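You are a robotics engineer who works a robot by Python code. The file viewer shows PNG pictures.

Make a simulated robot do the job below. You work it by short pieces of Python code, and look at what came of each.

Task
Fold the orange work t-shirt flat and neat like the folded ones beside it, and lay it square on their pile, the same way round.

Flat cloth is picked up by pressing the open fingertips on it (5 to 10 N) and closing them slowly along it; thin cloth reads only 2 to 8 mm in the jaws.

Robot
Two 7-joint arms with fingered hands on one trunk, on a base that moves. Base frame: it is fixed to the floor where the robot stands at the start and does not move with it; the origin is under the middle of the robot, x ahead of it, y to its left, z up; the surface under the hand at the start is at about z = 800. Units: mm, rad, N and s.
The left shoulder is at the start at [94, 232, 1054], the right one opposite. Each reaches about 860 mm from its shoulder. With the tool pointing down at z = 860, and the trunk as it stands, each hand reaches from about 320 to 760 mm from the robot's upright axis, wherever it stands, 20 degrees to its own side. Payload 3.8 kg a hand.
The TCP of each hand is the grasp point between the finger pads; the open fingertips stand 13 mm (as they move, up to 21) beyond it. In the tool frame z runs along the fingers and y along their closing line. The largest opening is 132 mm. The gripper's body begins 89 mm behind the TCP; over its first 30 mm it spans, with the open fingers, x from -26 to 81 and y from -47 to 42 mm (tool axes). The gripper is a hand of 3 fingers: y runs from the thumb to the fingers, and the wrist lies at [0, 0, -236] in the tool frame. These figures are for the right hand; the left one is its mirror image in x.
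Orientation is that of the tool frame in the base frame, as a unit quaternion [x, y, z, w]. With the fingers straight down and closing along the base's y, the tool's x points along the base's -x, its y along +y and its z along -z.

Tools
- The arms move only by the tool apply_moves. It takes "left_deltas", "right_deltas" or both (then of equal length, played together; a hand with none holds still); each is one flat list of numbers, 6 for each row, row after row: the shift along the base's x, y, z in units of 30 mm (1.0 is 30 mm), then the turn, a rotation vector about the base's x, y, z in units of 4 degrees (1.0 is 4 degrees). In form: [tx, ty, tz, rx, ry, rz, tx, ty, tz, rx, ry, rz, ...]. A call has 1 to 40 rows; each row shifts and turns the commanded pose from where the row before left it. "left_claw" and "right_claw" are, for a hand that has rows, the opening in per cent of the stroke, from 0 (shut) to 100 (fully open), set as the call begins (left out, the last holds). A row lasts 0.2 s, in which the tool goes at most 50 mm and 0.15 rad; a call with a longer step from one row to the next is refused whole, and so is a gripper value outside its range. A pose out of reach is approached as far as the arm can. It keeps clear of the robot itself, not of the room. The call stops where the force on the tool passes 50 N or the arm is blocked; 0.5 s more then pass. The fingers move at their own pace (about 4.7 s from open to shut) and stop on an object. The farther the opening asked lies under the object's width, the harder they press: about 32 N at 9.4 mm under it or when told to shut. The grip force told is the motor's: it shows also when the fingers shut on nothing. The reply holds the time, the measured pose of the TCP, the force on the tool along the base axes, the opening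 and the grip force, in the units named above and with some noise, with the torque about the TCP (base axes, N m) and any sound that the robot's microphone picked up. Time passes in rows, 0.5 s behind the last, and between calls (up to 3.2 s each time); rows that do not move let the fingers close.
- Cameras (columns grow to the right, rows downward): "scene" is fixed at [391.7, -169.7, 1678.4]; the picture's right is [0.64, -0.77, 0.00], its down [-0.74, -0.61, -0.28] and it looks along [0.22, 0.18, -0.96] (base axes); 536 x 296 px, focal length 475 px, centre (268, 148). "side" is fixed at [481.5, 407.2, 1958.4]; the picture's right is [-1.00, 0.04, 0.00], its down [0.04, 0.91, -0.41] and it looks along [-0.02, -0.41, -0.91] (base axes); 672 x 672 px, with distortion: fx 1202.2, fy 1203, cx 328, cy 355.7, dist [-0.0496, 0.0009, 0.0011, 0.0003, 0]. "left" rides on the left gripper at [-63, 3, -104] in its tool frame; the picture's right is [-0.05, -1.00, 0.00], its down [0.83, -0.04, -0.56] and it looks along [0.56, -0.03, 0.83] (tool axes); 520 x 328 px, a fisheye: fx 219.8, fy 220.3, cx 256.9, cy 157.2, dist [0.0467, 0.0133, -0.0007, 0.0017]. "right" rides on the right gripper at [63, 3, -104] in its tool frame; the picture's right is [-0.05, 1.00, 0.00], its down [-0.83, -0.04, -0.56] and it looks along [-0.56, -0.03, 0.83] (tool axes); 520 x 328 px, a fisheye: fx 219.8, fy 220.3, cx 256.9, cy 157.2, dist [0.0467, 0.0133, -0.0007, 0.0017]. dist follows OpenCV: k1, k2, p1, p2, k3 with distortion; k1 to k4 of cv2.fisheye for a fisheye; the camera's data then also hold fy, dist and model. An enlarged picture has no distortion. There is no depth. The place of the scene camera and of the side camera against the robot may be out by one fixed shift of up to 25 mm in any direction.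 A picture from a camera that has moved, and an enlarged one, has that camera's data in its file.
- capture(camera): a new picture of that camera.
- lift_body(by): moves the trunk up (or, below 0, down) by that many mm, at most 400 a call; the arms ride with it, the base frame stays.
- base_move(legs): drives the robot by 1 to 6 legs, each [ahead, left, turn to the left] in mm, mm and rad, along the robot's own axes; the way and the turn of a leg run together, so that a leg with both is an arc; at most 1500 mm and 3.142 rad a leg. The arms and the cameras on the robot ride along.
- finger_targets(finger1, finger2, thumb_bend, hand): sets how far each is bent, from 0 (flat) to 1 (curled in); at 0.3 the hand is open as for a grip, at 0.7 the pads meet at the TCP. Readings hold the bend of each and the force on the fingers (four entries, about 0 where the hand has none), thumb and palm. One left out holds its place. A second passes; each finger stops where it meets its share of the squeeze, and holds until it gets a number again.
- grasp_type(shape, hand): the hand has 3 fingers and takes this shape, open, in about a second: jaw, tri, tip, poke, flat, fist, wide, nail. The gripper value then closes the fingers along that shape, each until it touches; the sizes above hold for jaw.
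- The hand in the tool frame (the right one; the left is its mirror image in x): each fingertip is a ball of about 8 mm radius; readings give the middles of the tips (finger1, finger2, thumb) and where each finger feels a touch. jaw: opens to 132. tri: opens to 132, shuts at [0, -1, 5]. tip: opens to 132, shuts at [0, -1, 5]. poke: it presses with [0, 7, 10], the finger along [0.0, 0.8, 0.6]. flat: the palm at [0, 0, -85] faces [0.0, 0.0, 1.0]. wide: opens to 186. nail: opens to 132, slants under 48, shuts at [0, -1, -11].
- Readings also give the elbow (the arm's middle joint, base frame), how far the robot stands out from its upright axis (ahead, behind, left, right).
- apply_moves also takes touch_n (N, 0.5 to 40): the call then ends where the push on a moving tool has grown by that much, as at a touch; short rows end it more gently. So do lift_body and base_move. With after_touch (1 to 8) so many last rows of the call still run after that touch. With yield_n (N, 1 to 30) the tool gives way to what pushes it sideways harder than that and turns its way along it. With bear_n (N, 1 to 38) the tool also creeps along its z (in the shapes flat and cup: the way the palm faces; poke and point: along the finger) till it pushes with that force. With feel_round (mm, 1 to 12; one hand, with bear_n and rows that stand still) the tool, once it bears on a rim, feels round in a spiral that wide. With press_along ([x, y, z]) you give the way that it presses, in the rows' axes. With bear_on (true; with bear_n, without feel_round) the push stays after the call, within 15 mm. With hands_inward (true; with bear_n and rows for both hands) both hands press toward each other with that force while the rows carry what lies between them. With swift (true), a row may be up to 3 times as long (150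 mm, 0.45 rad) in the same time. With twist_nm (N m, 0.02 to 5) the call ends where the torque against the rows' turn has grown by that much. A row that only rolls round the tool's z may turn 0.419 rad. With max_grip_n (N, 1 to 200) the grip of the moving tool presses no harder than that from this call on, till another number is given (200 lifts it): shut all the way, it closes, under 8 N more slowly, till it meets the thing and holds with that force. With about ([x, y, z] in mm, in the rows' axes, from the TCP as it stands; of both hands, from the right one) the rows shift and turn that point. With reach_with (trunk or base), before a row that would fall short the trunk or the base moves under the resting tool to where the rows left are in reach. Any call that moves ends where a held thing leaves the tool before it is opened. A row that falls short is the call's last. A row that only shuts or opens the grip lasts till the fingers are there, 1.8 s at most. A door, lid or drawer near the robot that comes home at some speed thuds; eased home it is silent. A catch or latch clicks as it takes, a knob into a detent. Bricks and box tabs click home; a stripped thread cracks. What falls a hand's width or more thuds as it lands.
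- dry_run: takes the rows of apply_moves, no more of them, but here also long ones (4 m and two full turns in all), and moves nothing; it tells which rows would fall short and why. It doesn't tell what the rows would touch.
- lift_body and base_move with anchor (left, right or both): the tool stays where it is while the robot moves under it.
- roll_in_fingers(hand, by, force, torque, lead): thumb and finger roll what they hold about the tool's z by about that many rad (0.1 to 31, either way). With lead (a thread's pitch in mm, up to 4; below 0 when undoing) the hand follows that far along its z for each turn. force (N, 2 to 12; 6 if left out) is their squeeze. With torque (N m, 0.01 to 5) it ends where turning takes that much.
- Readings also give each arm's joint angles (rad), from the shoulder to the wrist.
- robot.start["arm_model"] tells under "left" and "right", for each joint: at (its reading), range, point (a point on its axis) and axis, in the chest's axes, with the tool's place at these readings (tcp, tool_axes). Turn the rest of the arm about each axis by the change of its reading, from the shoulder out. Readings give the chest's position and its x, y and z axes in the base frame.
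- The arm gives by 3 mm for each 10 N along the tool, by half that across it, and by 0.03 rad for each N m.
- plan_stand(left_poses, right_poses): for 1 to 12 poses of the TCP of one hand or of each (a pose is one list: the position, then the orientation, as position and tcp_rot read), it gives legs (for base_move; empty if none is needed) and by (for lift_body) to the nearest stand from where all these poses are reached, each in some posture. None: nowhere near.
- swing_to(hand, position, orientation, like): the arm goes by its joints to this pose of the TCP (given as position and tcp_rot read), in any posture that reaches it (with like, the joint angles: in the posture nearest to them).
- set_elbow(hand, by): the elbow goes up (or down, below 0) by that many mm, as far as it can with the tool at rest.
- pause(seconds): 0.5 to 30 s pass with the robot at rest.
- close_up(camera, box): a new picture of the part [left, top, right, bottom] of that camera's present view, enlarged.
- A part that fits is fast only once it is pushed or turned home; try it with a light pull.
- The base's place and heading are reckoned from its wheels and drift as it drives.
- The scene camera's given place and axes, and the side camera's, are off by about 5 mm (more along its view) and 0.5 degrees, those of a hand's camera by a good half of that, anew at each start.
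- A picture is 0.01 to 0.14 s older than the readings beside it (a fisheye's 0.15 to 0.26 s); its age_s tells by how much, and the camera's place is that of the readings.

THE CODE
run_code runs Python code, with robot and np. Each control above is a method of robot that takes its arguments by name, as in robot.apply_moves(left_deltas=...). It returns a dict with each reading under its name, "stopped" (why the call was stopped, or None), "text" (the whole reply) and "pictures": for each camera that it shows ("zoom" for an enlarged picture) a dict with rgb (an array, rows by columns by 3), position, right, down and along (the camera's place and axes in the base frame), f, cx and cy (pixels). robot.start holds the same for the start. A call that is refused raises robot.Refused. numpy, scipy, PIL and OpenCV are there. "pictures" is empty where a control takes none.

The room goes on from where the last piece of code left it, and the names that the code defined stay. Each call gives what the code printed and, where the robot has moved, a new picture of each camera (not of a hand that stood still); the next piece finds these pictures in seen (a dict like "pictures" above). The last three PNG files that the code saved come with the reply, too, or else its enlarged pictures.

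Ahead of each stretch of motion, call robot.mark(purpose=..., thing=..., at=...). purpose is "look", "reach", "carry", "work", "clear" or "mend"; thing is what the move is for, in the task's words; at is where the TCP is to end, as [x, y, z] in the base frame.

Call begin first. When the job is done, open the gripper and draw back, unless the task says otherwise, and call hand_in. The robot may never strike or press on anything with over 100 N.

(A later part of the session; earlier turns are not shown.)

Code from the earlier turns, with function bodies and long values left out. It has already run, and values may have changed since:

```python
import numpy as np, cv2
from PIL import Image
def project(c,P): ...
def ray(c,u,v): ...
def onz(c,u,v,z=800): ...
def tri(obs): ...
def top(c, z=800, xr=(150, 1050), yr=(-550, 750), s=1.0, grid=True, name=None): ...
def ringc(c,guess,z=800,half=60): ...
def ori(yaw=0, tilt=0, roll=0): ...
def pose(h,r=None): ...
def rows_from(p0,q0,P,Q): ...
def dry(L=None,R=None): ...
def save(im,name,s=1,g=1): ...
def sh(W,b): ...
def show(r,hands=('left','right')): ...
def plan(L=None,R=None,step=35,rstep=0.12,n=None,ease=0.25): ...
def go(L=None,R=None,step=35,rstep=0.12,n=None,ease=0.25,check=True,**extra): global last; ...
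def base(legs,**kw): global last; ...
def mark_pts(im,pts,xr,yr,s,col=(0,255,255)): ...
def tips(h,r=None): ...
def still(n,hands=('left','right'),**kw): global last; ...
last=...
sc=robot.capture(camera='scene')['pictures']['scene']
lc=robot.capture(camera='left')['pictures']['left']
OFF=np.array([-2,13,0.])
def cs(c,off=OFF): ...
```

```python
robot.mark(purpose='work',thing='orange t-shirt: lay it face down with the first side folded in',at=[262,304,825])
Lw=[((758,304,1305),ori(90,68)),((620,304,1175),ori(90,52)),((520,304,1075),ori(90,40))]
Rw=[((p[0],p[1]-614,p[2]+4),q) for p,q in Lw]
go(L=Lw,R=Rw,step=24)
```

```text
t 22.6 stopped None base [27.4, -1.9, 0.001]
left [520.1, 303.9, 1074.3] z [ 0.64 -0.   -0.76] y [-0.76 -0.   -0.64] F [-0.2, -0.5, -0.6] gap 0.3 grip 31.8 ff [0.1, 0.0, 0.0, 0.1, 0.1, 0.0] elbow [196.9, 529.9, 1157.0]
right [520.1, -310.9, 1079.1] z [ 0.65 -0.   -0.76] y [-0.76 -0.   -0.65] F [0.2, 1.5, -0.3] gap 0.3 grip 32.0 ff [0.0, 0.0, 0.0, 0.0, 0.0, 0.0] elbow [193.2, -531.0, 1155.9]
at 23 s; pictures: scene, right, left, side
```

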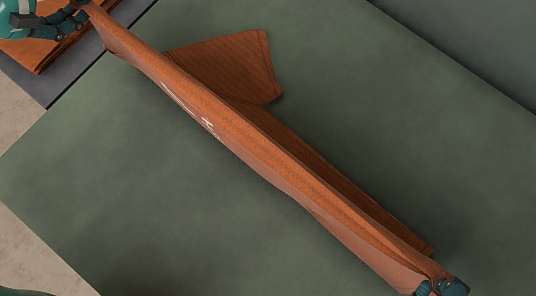

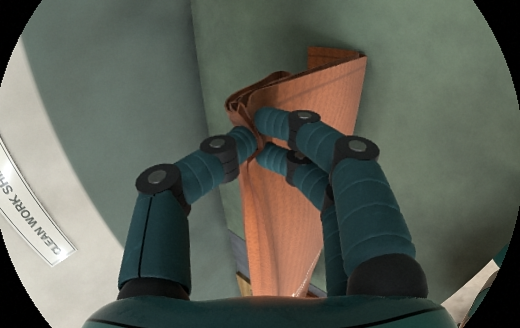

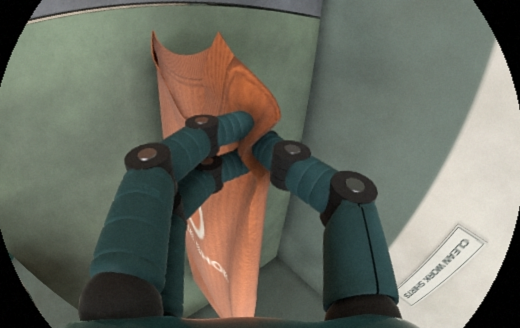

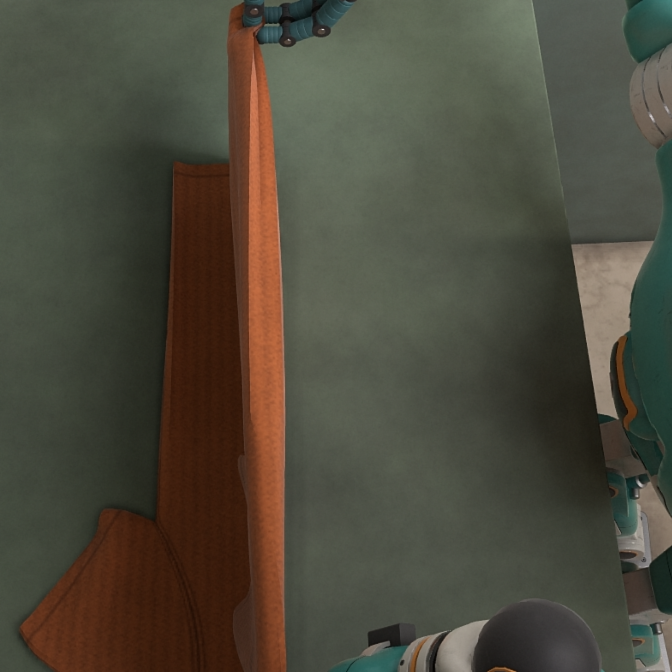

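```python
print(last['stands out'])
top(cs(seen['scene']),z=803,xr=(200,900),yr=(-450,400),s=1.2,name='a.png')
a=robot.close_up(camera='side',box=[130,120,270,260])['pictures']['zoom'];b=robot.close_up(camera='right',box=[270,20,400,130])['pictures']['zoom']
save(a['rgb'],'b.png',1,0.7);save(b['rgb'],'c.png',1.4,0.7)
```

```text
[520.0, 280.0, 600.0, 600.0]
at 24 s; pictures: a.png, b.png, c.png
```

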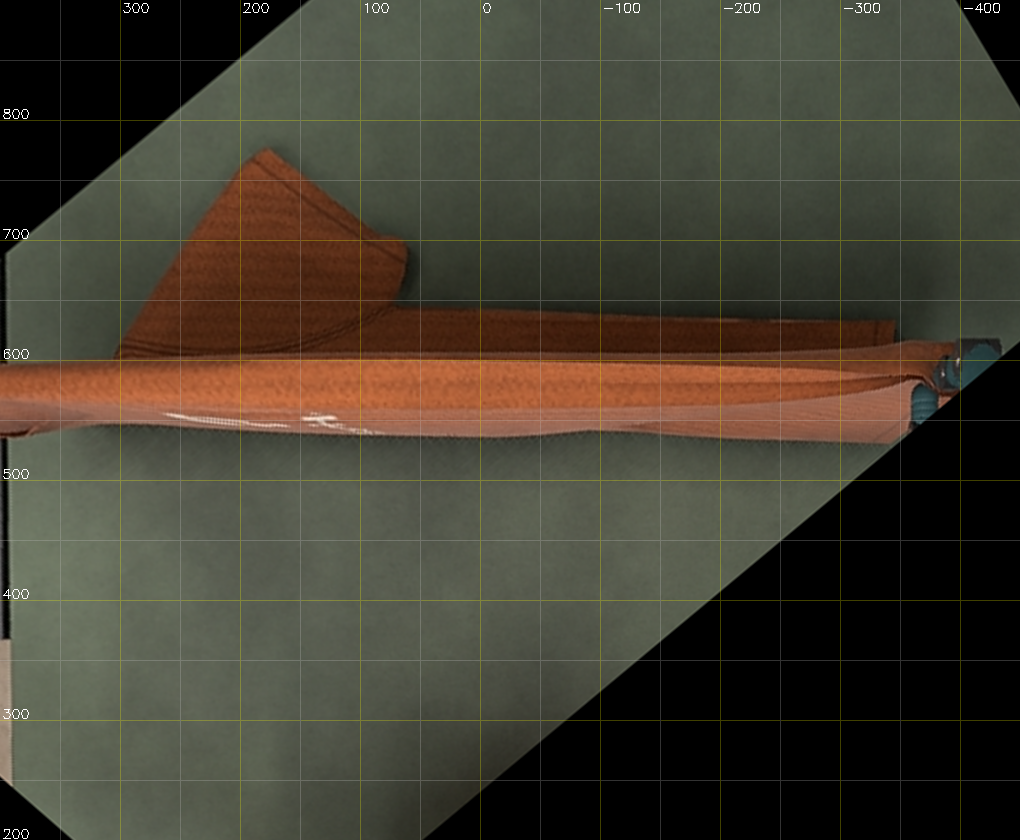

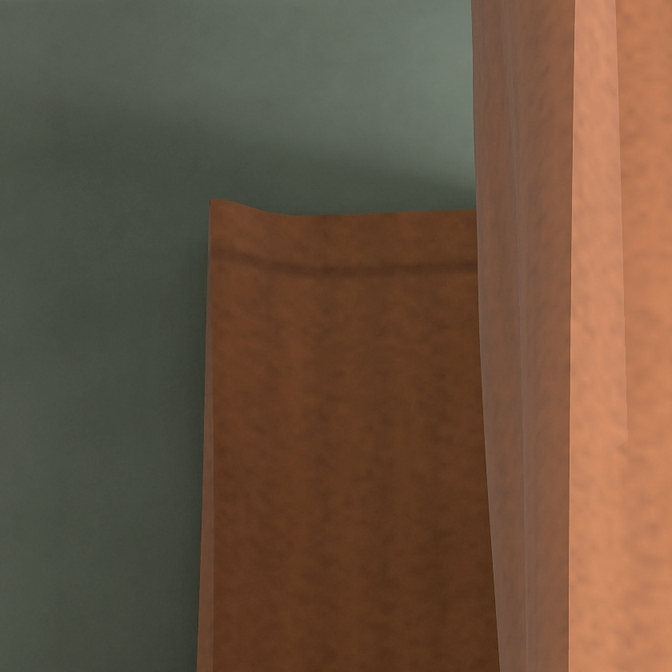

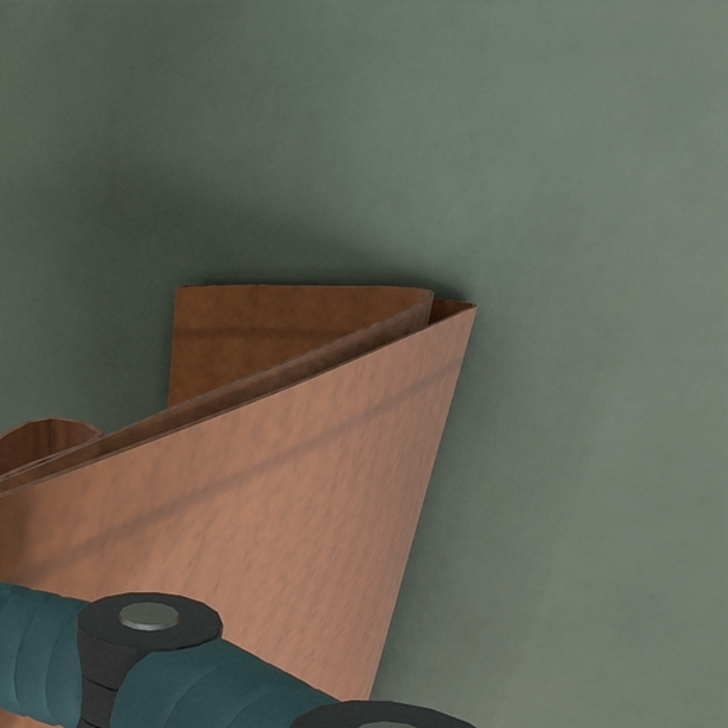

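```python
base([[-175,10,0]],anchor='both')
pl,_=pose('left');pr,_=pose('right')
Lw=[((400,304,965),ori(90,36)),((305,304,875),ori(90,30))]
Rw=[((p[0]+1,p[1]-615,p[2]+4),q) for p,q in Lw]
go(L=Lw,R=Rw,step=22)
top(cs(seen['scene']),z=805,xr=(150,850),yr=(-450,400),s=1.2,name='a.png')
```

```text
t 27.7 stopped None base [-151.0, 9.2, -0.0]
left [519.8, 302.3, 1074.6] z [ 0.64 -0.01 -0.76] y [-0.76 -0.01 -0.64] F [0.1, -0.9, -0.7] gap 0.3 grip 31.8 ff [0.1, 0.1, 0.1, 0.0, 0.0, 0.0] elbow [135.1, 473.9, 1174.9]
right [519.9, -311.5, 1078.3] z [ 0.65 -0.   -0.76] y [-0.76 -0.   -0.65] F [-0.2, 1.7, -0.2] gap 0.3 grip 32.1 ff [0.0, 0.1, 0.0, 0.0, 0.1, 0.0] elbow [123.1, -464.2, 1177.0]
t 31.7 stopped None base [-151.2, 9.2, -0.0]
left [304.7, 303.7, 875.4] z [ 0.5  -0.   -0.87] y [-0.87  0.   -0.5 ] F [0.2, -0.7, -0.4] gap 0.3 grip 32.3 ff [0.0, 0.0, 0.0, 0.1, 0.0, 0.0] elbow [19.9, 547.0, 1129.9]
right [305.4, -310.7, 879.3] z [ 0.5   0.01 -0.86] y [-0.86  0.   -0.5 ] F [0.5, 1.2, -0.5] gap 0.3 grip 31.7 ff [0.1, 0.0, 0.0, 0.1, 0.0, 0.0] elbow [-8.0, -533.9, 1129.3]
at 32 s; pictures: scene, right, left, side, a.png
```

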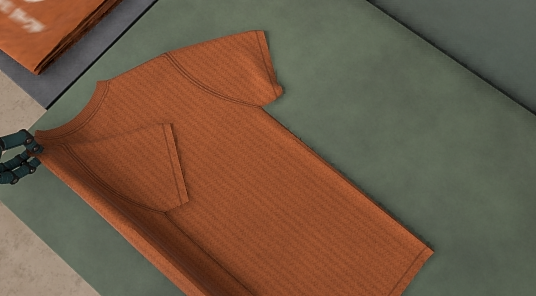

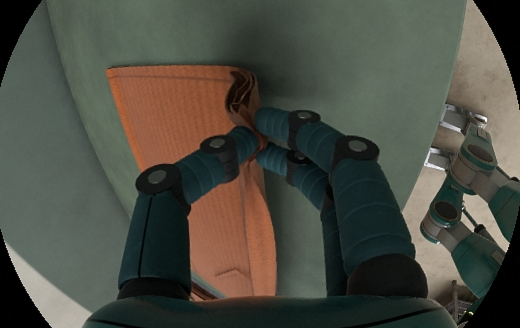

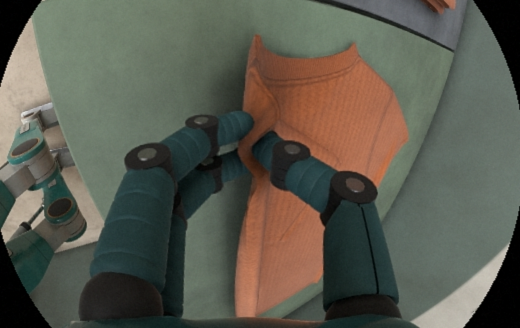

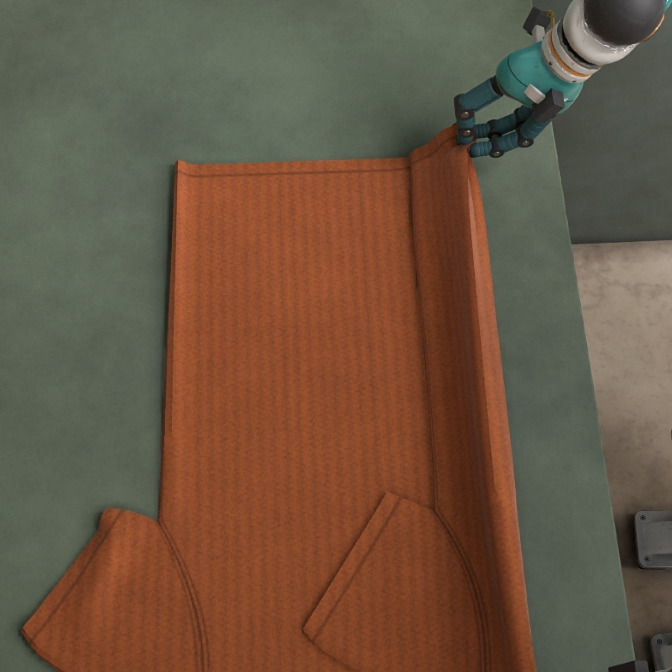

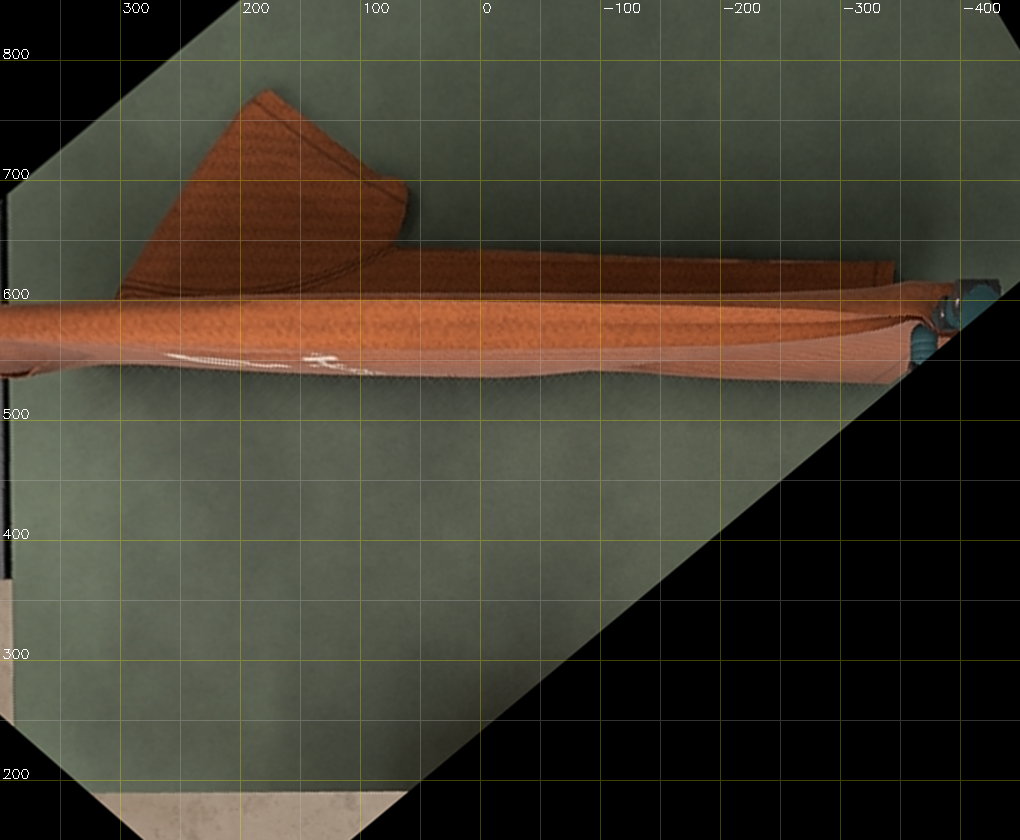

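```python
for tl in (28,24,20,16):
    Lw=[((278,304,846),ori(90,tl)),((256,304,829),ori(90,tl))]
    Rw=[((p[0]-1,p[1]-615,p[2]+4),q) for p,q in Lw]
    t=robot.dry_run(**plan(Lw,Rw,step=16))['text']
    print(tl,t[:120])
    if t.startswith('every'): break
go(L=Lw,R=Rw,step=16)
print(last['stands out'])
top(cs(last['pictures']['scene']),z=805,xr=(150,850),yr=(-450,400),s=1.2,name='a.png')
top(cs(last['pictures']['side'],np.array([9,17,0])),z=805,xr=(150,850),yr=(-450,400),s=1.2,name='b.png')
```

```text
28 left hand would fall short: row 5 (row 5: joint 4 at its end (1 is at the shoulder); short by 3.0 mm and 0.0 rad; the la
24 right hand would fall short: row 5, 6 (row 5: joint 1, 4 at its end (1 is at the shoulder); short by 8.0 mm and 0.0 rad;
20 every row is in reach
left fingertips at the last pose, as now bent (base frame): [[250.0, 317.0, 822.0], [251.0, 293.0,
t 40.1 stopped None base [-151.2, 9.3, -0.0]
left [255.8, 304.8, 828.8] z [ 0.34  0.   -0.94] y [-0.94 -0.   -0.34] F [-0.4, -0.8, -0.5] gap 0.0 grip 31.6 ff [0.1, 0.0, 0.0, 0.0, 0.1, 0.0] elbow [19.9, 559.9, 1062.2]
right [254.9, -310.6, 833.4] z [ 0.34 -0.01 -0.94] y [-0.94 -0.   -0.34] F [0.2, 1.0, 0.0] gap 0.6 grip 31.8 ff [0.0, 0.1, 0.0, 0.1, 0.1, 0.0] elbow [-5.9, -496.0, 1204.1]
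[450.0, 280.0, 620.0, 580.0]
Traceback (most recent call last):
  File "code19", line 10, in <module>
    top(cs(last['pictures']['scene']),z=805,xr=(150,850),yr=(-450,400),s=1.2,name='a.png')
           ~~~~~~~~~~~~~~~~^^^^^^^^^
KeyError: 'scene'
at 40 s; pictures: scene, right, left, side
```

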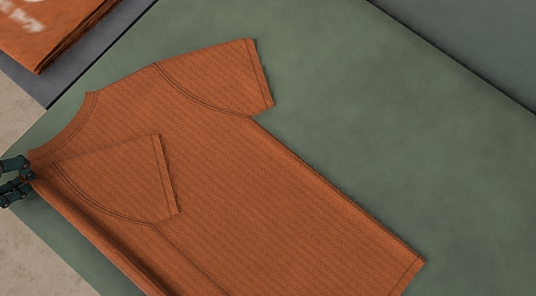

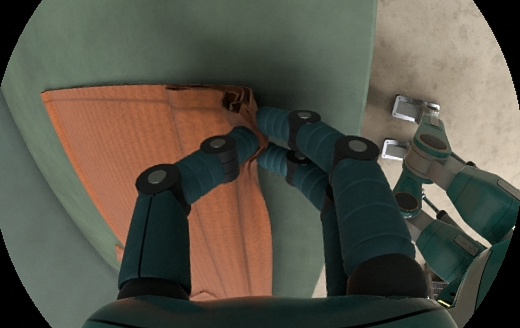

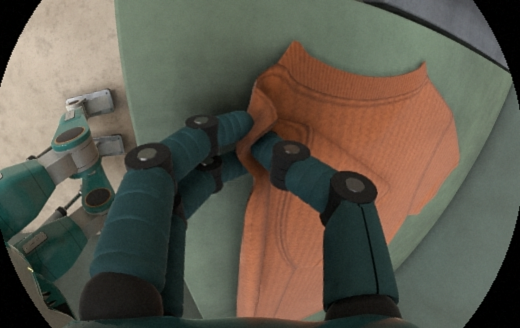

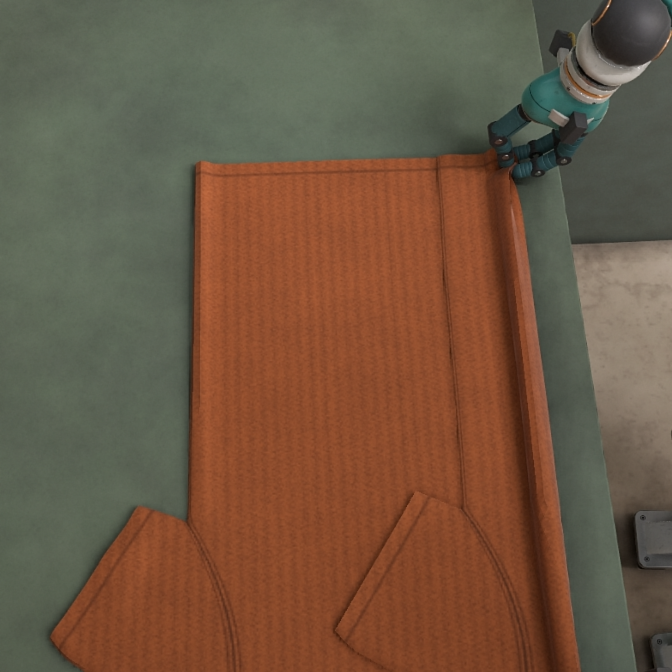

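```python
robot.mark(purpose='clear',thing='orange t-shirt: let go of the first fold',at=[330,290,930])
still(5,left_claw=30,right_claw=30)
go(L=[((252,305,872),ori(90,14)),((330,290,930),ori(90,5))],R=[((252,-311,876),ori(90,14)),((330,-311,930),ori(90,5))],step=25)
def cap(n): return robot.capture(camera=n)['pictures'][n]
OFFS=np.array([9,17,0.])
def tops(z=805,xr=(150,850),yr=(-450,400),s=1.2):
    top(cs(cap('scene')),z=z,xr=xr,yr=yr,s=s,name='a.png')
    top(cs(cap('side'),OFFS),z=z,xr=xr,yr=yr,s=s,name='b.png')
tops()
```

```text
t 42.0 stopped None base [-151.2, 9.2, -0.0]
left [255.8, 304.9, 829.0] z [ 0.34  0.   -0.94] y [-0.94 -0.   -0.34] F [0.1, 0.2, -0.3] gap 40.6 grip 0.0 ff [0.1, 0.0, 0.0, 0.0, 0.1, 0.1] elbow [19.9, 559.9, 1062.2]
right [254.5, -310.9, 833.0] z [ 0.34 -0.01 -0.94] y [-0.94 -0.01 -0.34] F [-0.1, 0.0, 0.0] gap 40.6 grip 0.1 ff [0.1, 0.0, 0.1, 0.0, 0.0, 0.0] elbow [-5.9, -496.0, 1204.1]
t 43.8 stopped None base [-151.2, 9.2, -0.0]
left [330.0, 289.5, 929.9] z [ 0.08 -0.   -1.  ] y [-1.    0.   -0.08] F [-0.2, -0.5, -0.2] gap 40.6 grip 0.0 ff [0.0, 0.1, 0.1, 0.0, 0.0, 0.0] elbow [134.0, 508.0, 1063.0]
right [330.5, -310.9, 930.3] z [ 0.08  0.   -1.  ] y [-1.    0.01 -0.08] F [-0.2, -0.3, 0.7] gap 40.6 grip 0.1 ff [0.0, 0.0, 0.0, 0.0, 0.1, 0.0] elbow [51.9, -443.9, 1235.1]
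at 44 s; pictures: scene, right, left, side, a.png, b.png
```

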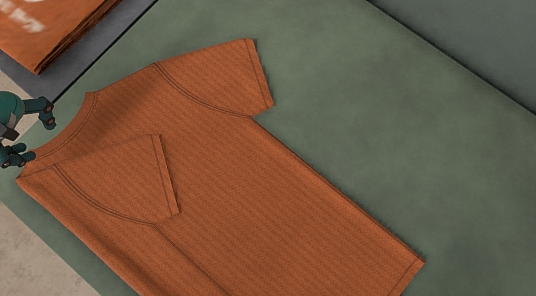

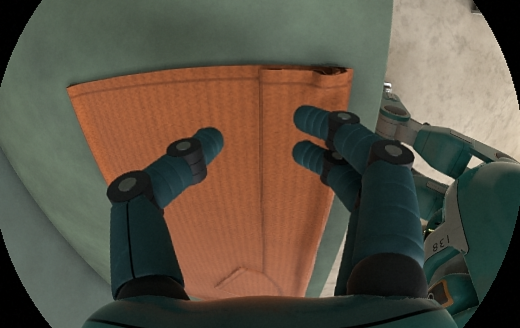

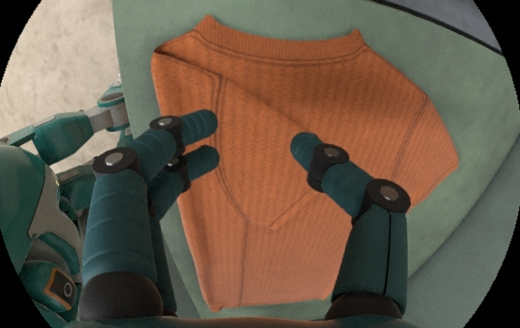

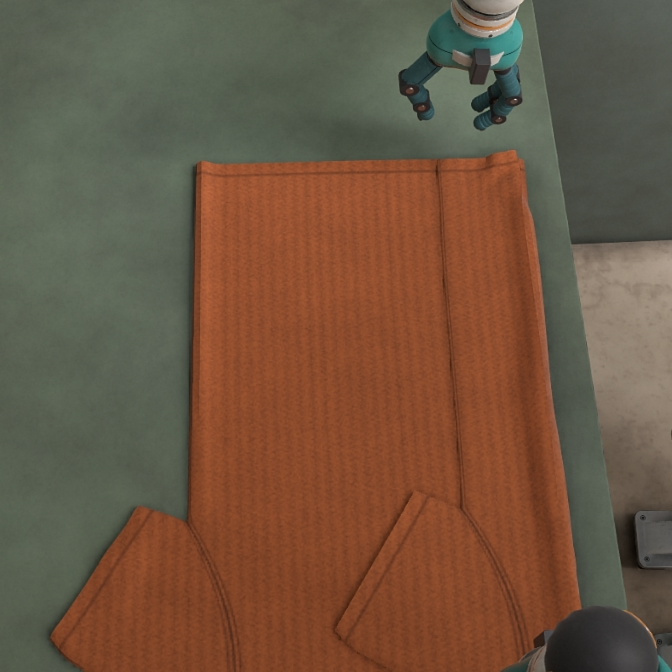

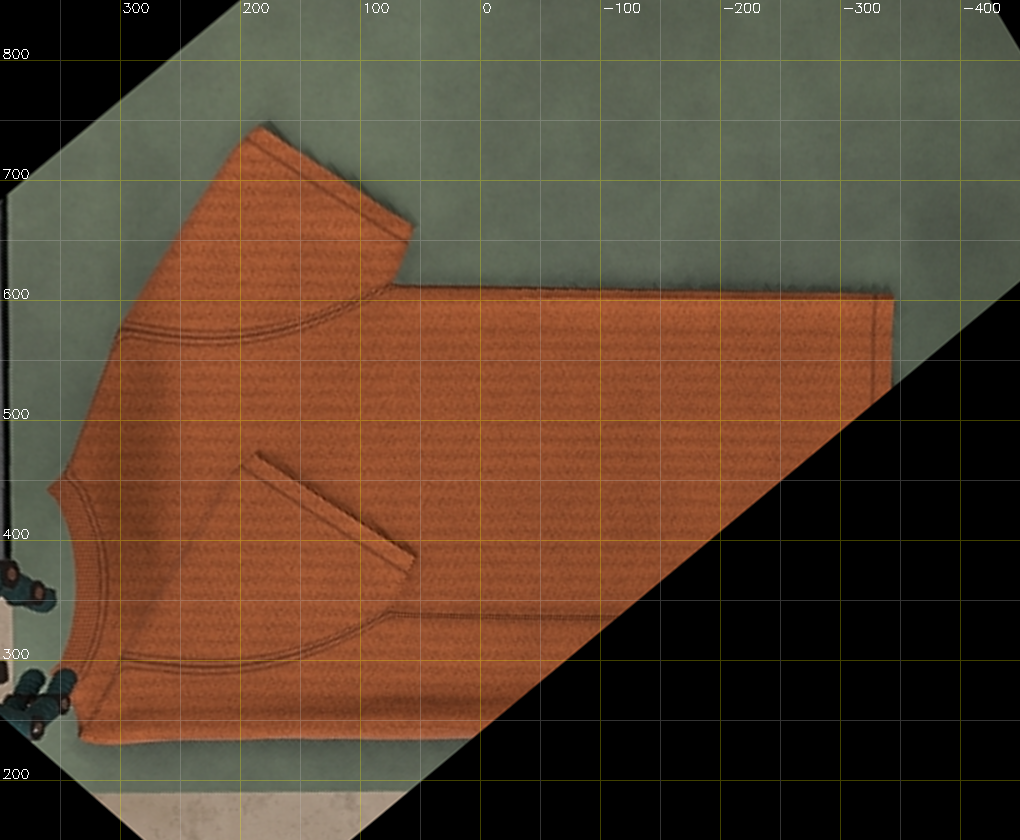

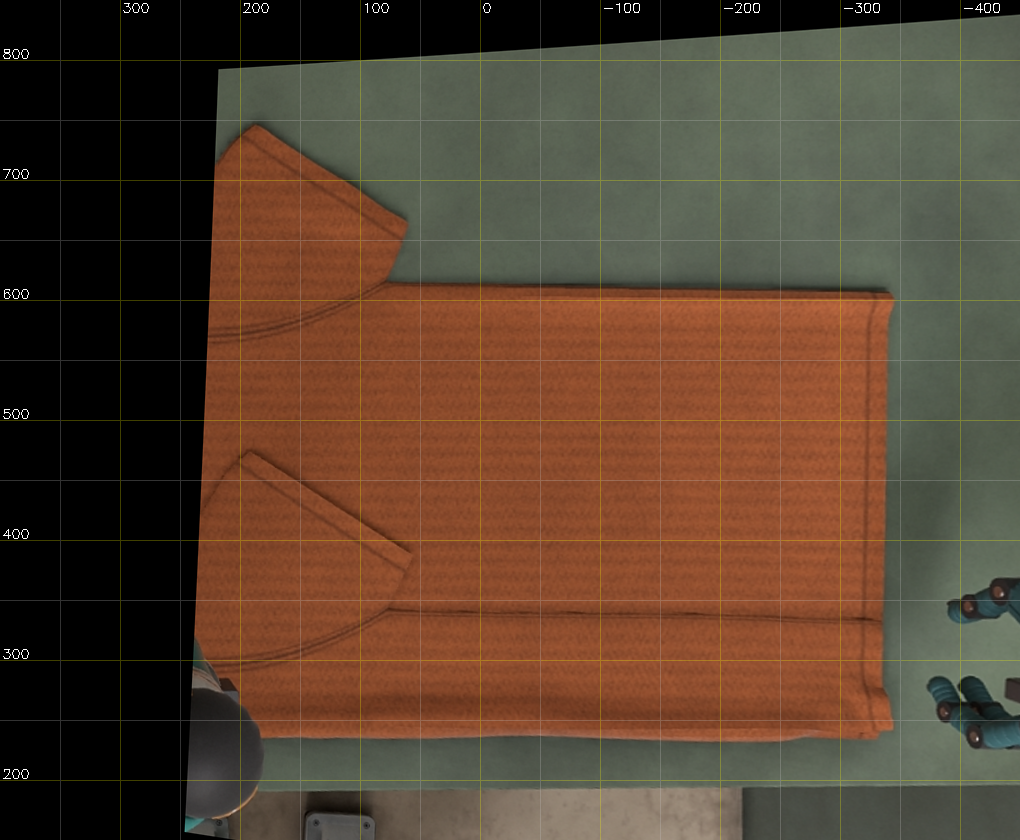

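```python
robot.mark(purpose='reach',thing='orange t-shirt: far sleeve end and far hem corner',at=[703,173,815])
base([[148,0,0]])
go(L=[((703,173,862),ori(90))],R=[((572,-315,864),ori(90))],step=30)
def handtop(h,xr,yr,z=803,s=2,name='a.png'):
    im=top(cap(h),z=z,xr=xr,yr=yr,s=s); Image.fromarray(mark_pts(im,tips(h),xr,yr,s)).save(name)
handtop('left',(450,800),(0,300),name='a.png'); handtop('right',(200,680),(-400,-150),name='b.png',z=806)
```

```text
t 45.6 stopped None base [-2.5, 7.5, 0.001]
left [474.8, 289.3, 930.6] z [ 0.09 -0.   -1.  ] y [-1.   -0.   -0.09] F [0.1, -0.1, 0.0] gap 40.6 grip 0.1 ff [0.1, 0.1, 0.1, 0.0, 0.1, 0.0] elbow [278.0, 507.9, 1063.1]
right [475.8, -311.8, 930.4] z [ 0.09  0.   -1.  ] y [-1.    0.   -0.09] F [0.1, 0.0, 0.3] gap 40.6 grip 0.0 ff [0.0, 0.1, 0.0, 0.0, 0.0, 0.1] elbow [197.0, -446.0, 1234.9]
t 48.3 stopped None base [-2.2, 7.5, 0.001]
left [703.1, 173.0, 862.2] z [-0. -0. -1.] y [-1.  0.  0.] F [0.0, -0.1, -0.2] gap 40.6 grip 0.0 ff [0.0, 0.0, 0.0, 0.0, 0.1, 0.0] elbow [416.0, 249.9, 1064.1]
right [572.3, -314.9, 863.5] z [-0.  0. -1.] y [-1.  0.  0.] F [0.3, -0.2, 0.3] gap 40.6 grip 0.0 ff [0.0, 0.1, 0.0, 0.1, 0.1, 0.0] elbow [296.0, -406.0, 1167.9]
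at 48 s; pictures: scene, right, left, side, a.png, b.png
```

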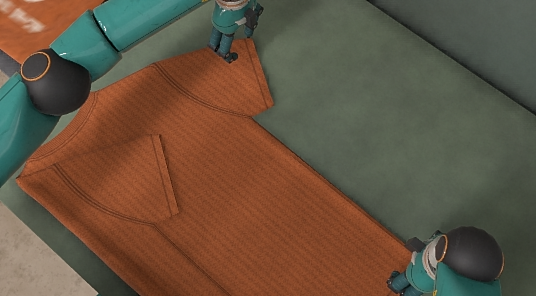

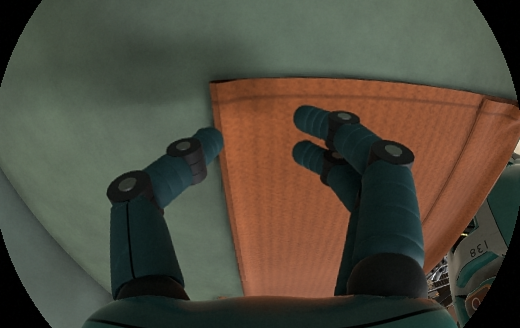

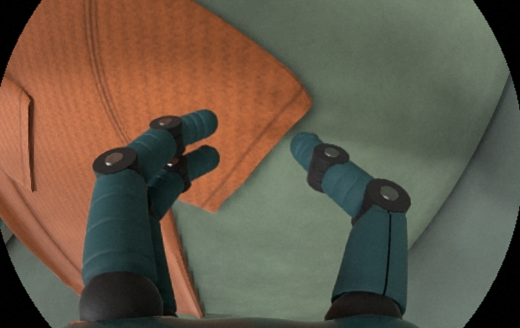

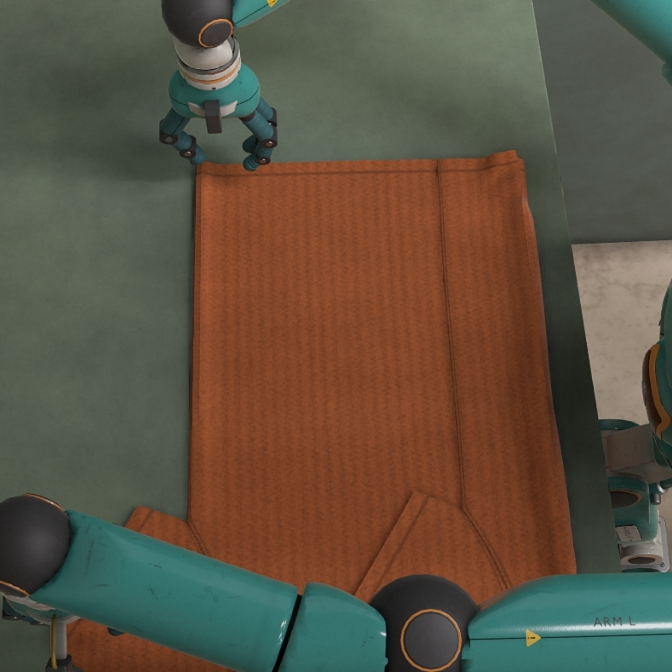

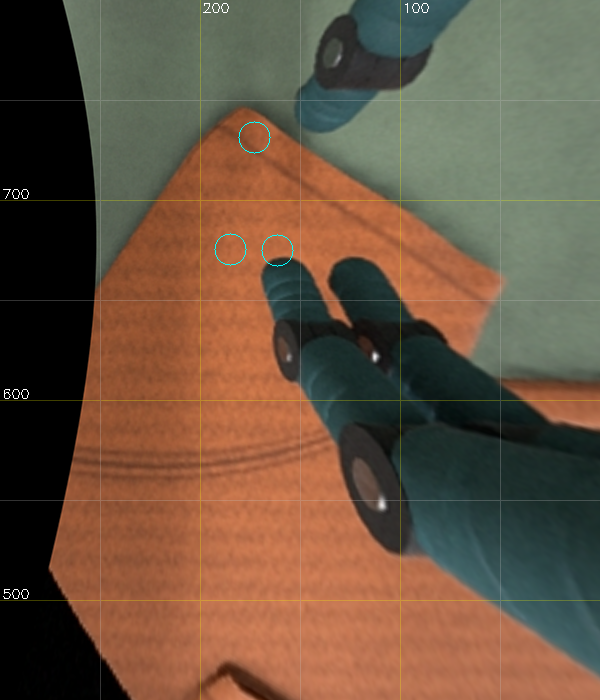

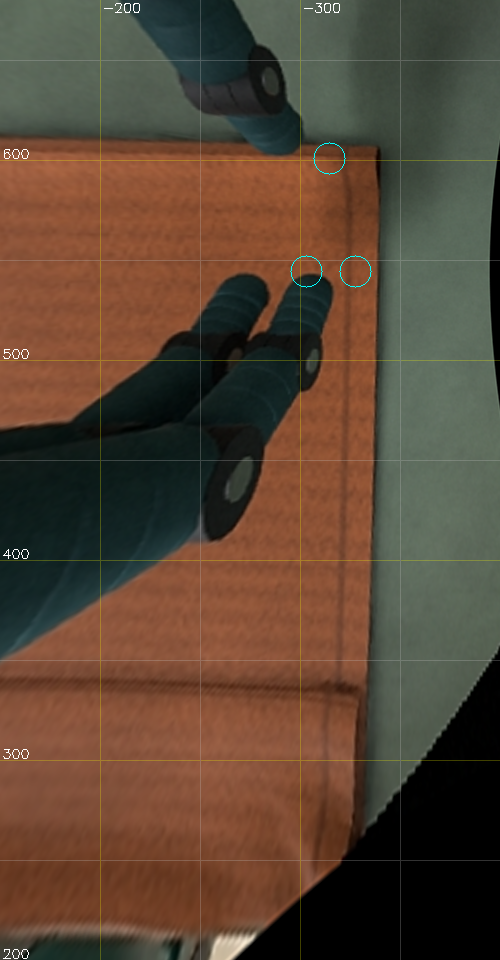

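```python
go(L=[((703,174,820),ori(90,-0.5))],R=[((570,-313,824),ori(90,-0.3))],step=18)
still(5,bear_n=7)
print(last['left_torque'],last['right_torque'])
robot.mark(purpose='work',thing='orange t-shirt: pinch sleeve end and hem corner',at=[684,174,815])
d=[-2.7/30,0,0,0,0,0]*7+[0.]*18
last=robot.apply_moves(left_deltas=d,right_deltas=d,left_claw=0,right_claw=0,bear_n=7); show(last)
top(cs(cap('side'),OFFS),z=805,xr=(150,850),yr=(-450,400),s=1.2,name='a.png')
save(robot.close_up(camera='left',box=[170,60,350,220])['pictures']['zoom']['rgb'],'b.png');save(robot.close_up(camera='right',box=[170,60,350,220])['pictures']['zoom']['rgb'],'c.png')
```

```text
t 49.3 stopped None base [-2.2, 7.5, 0.001]
left [703.3, 174.4, 819.3] z [-0.01  0.   -1.  ] y [-1.   -0.    0.01] F [0.1, -0.1, 0.1] gap 40.6 grip 0.1 ff [0.0, 0.1, 0.1, 0.0, 0.0, 0.0] elbow [417.1, 250.9, 1041.0]
right [570.1, -312.9, 824.4] z [-0.  0. -1.] y [-1. -0.  0.] F [0.0, 0.0, 0.4] gap 40.6 grip 0.0 ff [0.0, 0.0, 0.0, 0.0, 0.1, 0.0] elbow [302.0, -410.0, 1150.1]
t 50.9 stopped None base [-2.2, 7.5, 0.001]
left [703.4, 174.1, 816.5] z [-0. -0. -1.] y [-1. -0.  0.] F [0.4, 0.4, 9.6] gap 38.7 grip 0.1 ff [0.0, 0.0, 0.0, 0.1, 0.0, 0.0] elbow [416.9, 251.8, 1039.1]
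right [569.5, -313.1, 817.8] z [-0.  0. -1.] y [-1. -0. -0.] F [0.0, -1.1, 8.0] gap 38.7 grip 0.0 ff [0.0, 0.0, 0.0, 0.0, 0.0, 0.0] elbow [304.2, -409.0, 1147.9]
[0.04, -0.16, -0.01] [-0.03, 0.04, 0.01]
t 53.4 stopped None base [-2.2, 7.5, 0.001]
left [684.4, 173.4, 816.0] z [-0.01 -0.   -1.  ] y [-1.   -0.    0.01] F [0.0, -0.3, 5.8] gap 0.0 grip 32.8 ff [0.0, 0.1, 0.0, 0.0, 0.0, 0.0] elbow [413.0, 292.0, 1030.0]
right [550.8, -311.8, 818.5] z [-0. -0. -1.] y [-1. -0.  0.] F [-1.0, 0.1, 6.9] gap 0.0 grip 28.7 ff [0.0, 0.0, 0.0, 0.1, 0.0, 0.0] elbow [291.9, -420.0, 1154.1]
at 54 s; pictures: scene, right, left, side, a.png, b.png, c.png
```

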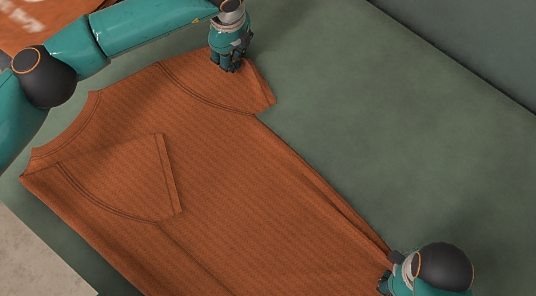

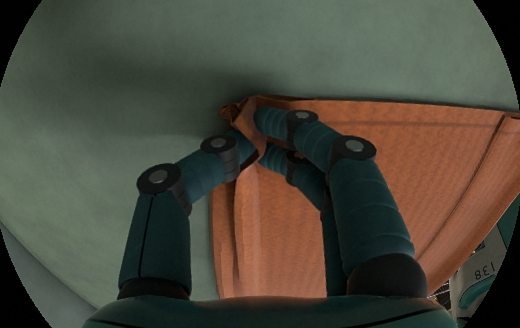

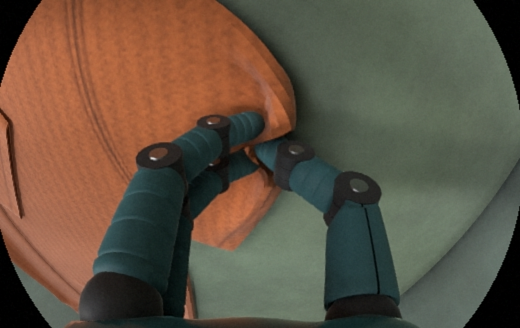

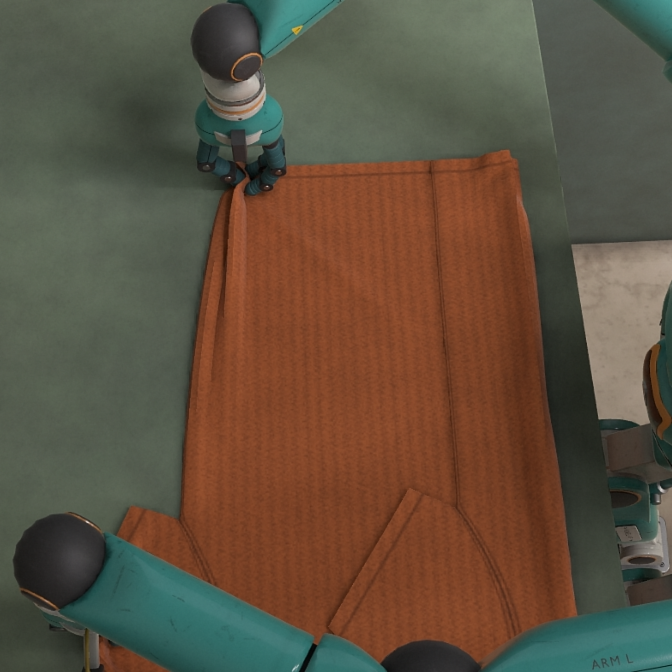

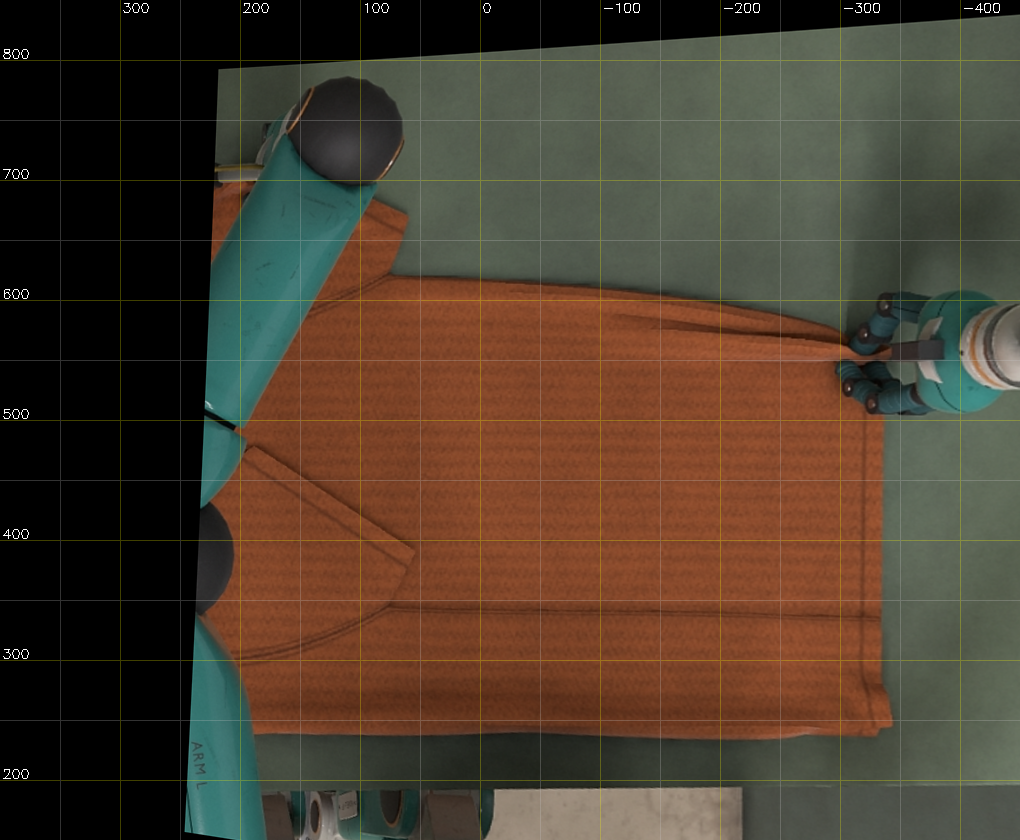

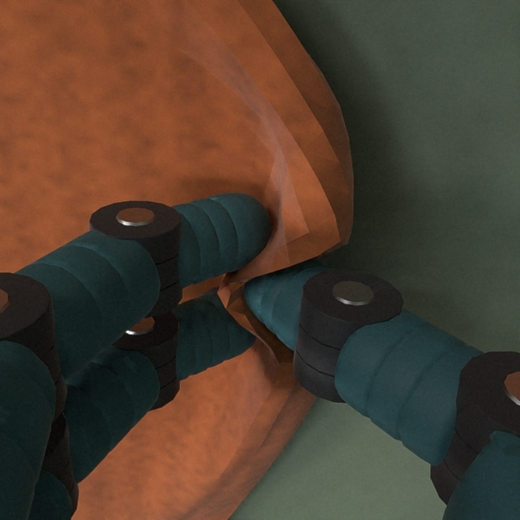

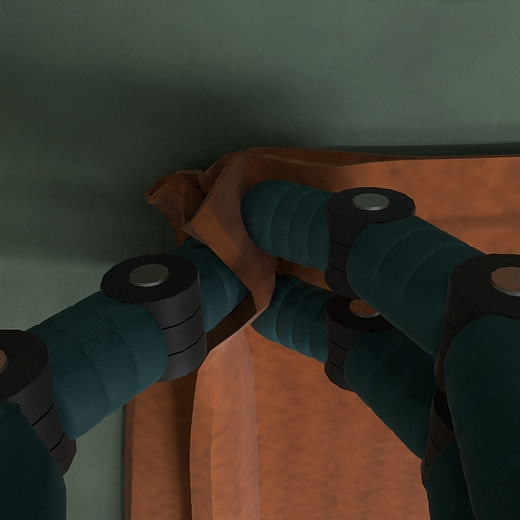

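```python
robot.mark(purpose='work',thing='orange t-shirt: fold the second side in',at=[348,174,838])
go(L=[((672,174,855),ori(90,0)),((635,174,912),ori(90,4)),((560,174,955),ori(90,12))],R=[((548,-313,834),ori(90,0)),((538,-314,850),ori(90,4)),((520,-314,860),ori(90,12))],step=20)
```

```text
t 56.8 stopped None base [-2.2, 7.5, 0.001]
left [559.8, 174.3, 950.8] z [ 0.2   0.   -0.98] y [-0.98  0.   -0.2 ] F [0.2, 0.3, -0.5] gap 0.0 grip 32.1 ff [0.0, 0.0, 0.0, 0.0, 0.0, 0.0] elbow [363.7, 416.1, 1089.1]
right [520.5, -315.1, 856.5] z [ 0.21 -0.   -0.98] y [-0.98 -0.   -0.21] F [0.0, 0.6, 0.3] gap 0.0 grip 31.7 ff [0.0, 0.0, 0.0, 0.1, 0.0, 0.0] elbow [230.0, -472.0, 1167.9]
at 57 s; pictures: scene, right, left, side
```

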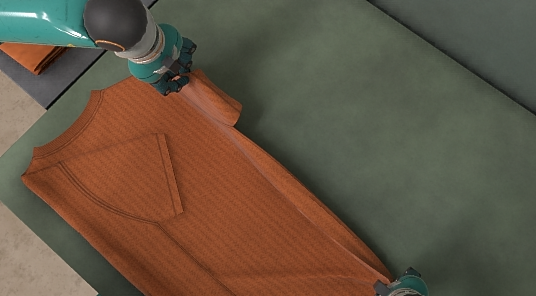

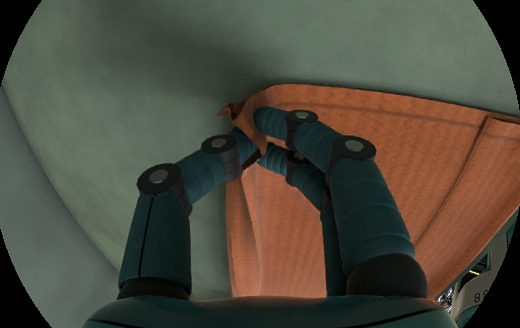

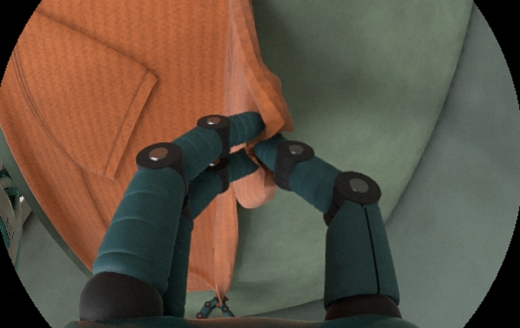

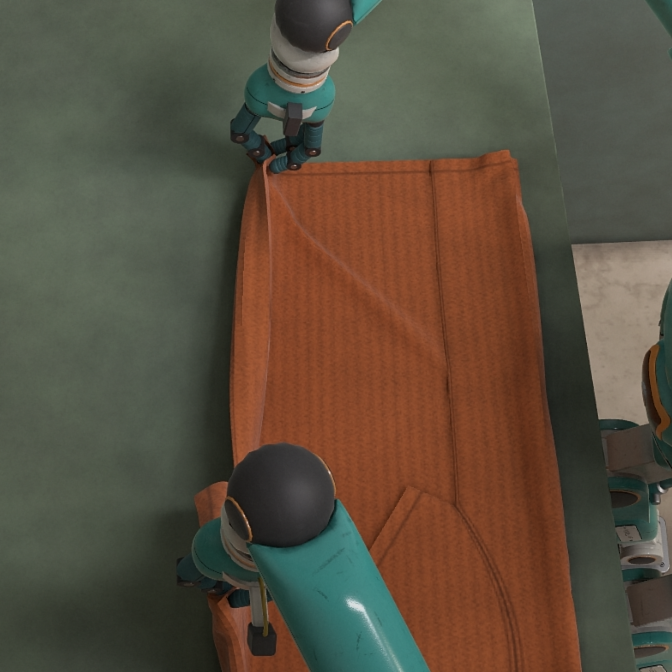

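```python
base([[-105,0,0]],anchor='right')
go(L=[((395,174,925),ori(90,22))],R=[((490,-314,856),ori(90,25))],step=16)
```

```text
t 60.4 stopped None base [-103.5, 8.9, 0.002]
left [457.7, 174.7, 950.3] z [ 0.2   0.   -0.98] y [-0.98  0.   -0.2 ] F [0.2, -0.1, -0.2] gap 0.0 grip 32.4 ff [0.0, 0.1, 0.0, 0.1, 0.0, 0.0] elbow [261.0, 415.1, 1089.1]
right [523.6, -315.1, 856.8] z [ 0.21 -0.   -0.98] y [-0.98 -0.   -0.21] F [-0.3, 0.4, 0.1] gap 0.0 grip 31.2 ff [0.1, 0.0, 0.0, 0.0, 0.0, 0.0] elbow [197.9, -406.3, 1157.8]
t 62.2 stopped None base [-103.6, 8.9, 0.002]
left [394.8, 174.3, 925.1] z [ 0.37 -0.   -0.93] y [-0.93 -0.   -0.37] F [0.1, 0.0, -0.3] gap 0.0 grip 32.1 ff [0.0, 0.0, 0.1, 0.0, 0.0, 0.0] elbow [230.9, 456.9, 1080.1]
right [489.8, -313.2, 855.6] z [ 0.42  0.   -0.91] y [-0.91 -0.   -0.42] F [-0.2, 0.1, -0.4] gap 0.0 grip 31.9 ff [0.1, 0.0, 0.1, 0.0, 0.0, 0.0] elbow [147.2, -455.9, 1169.9]
at 62 s; pictures: scene, right, left, side
```

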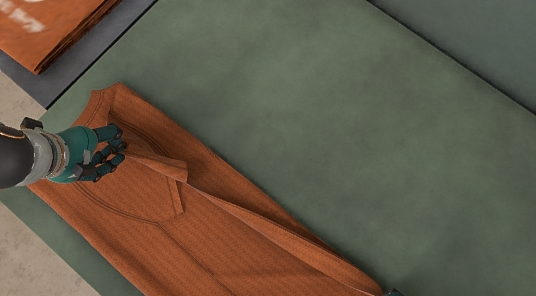

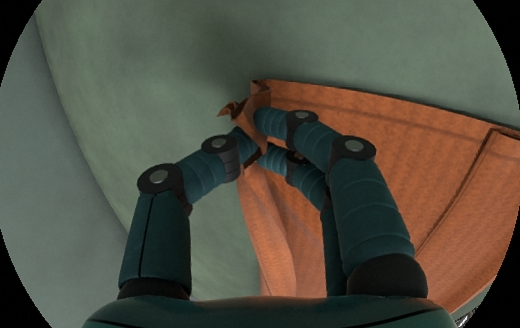

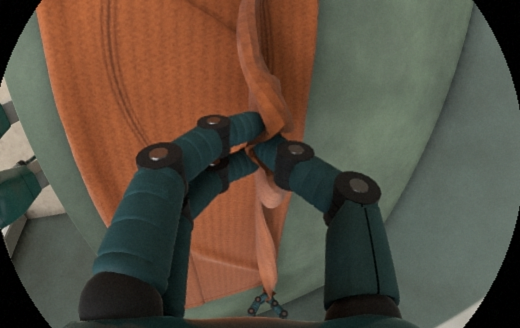

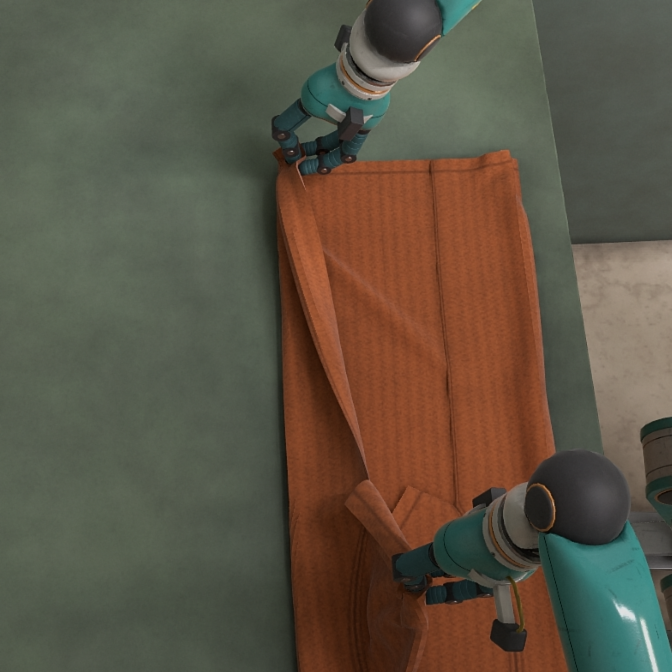

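```python
tops(z=810,xr=(150,650),yr=(-400,400),s=1.6)
```

```text
at 63 s; pictures: a.png, b.png
```

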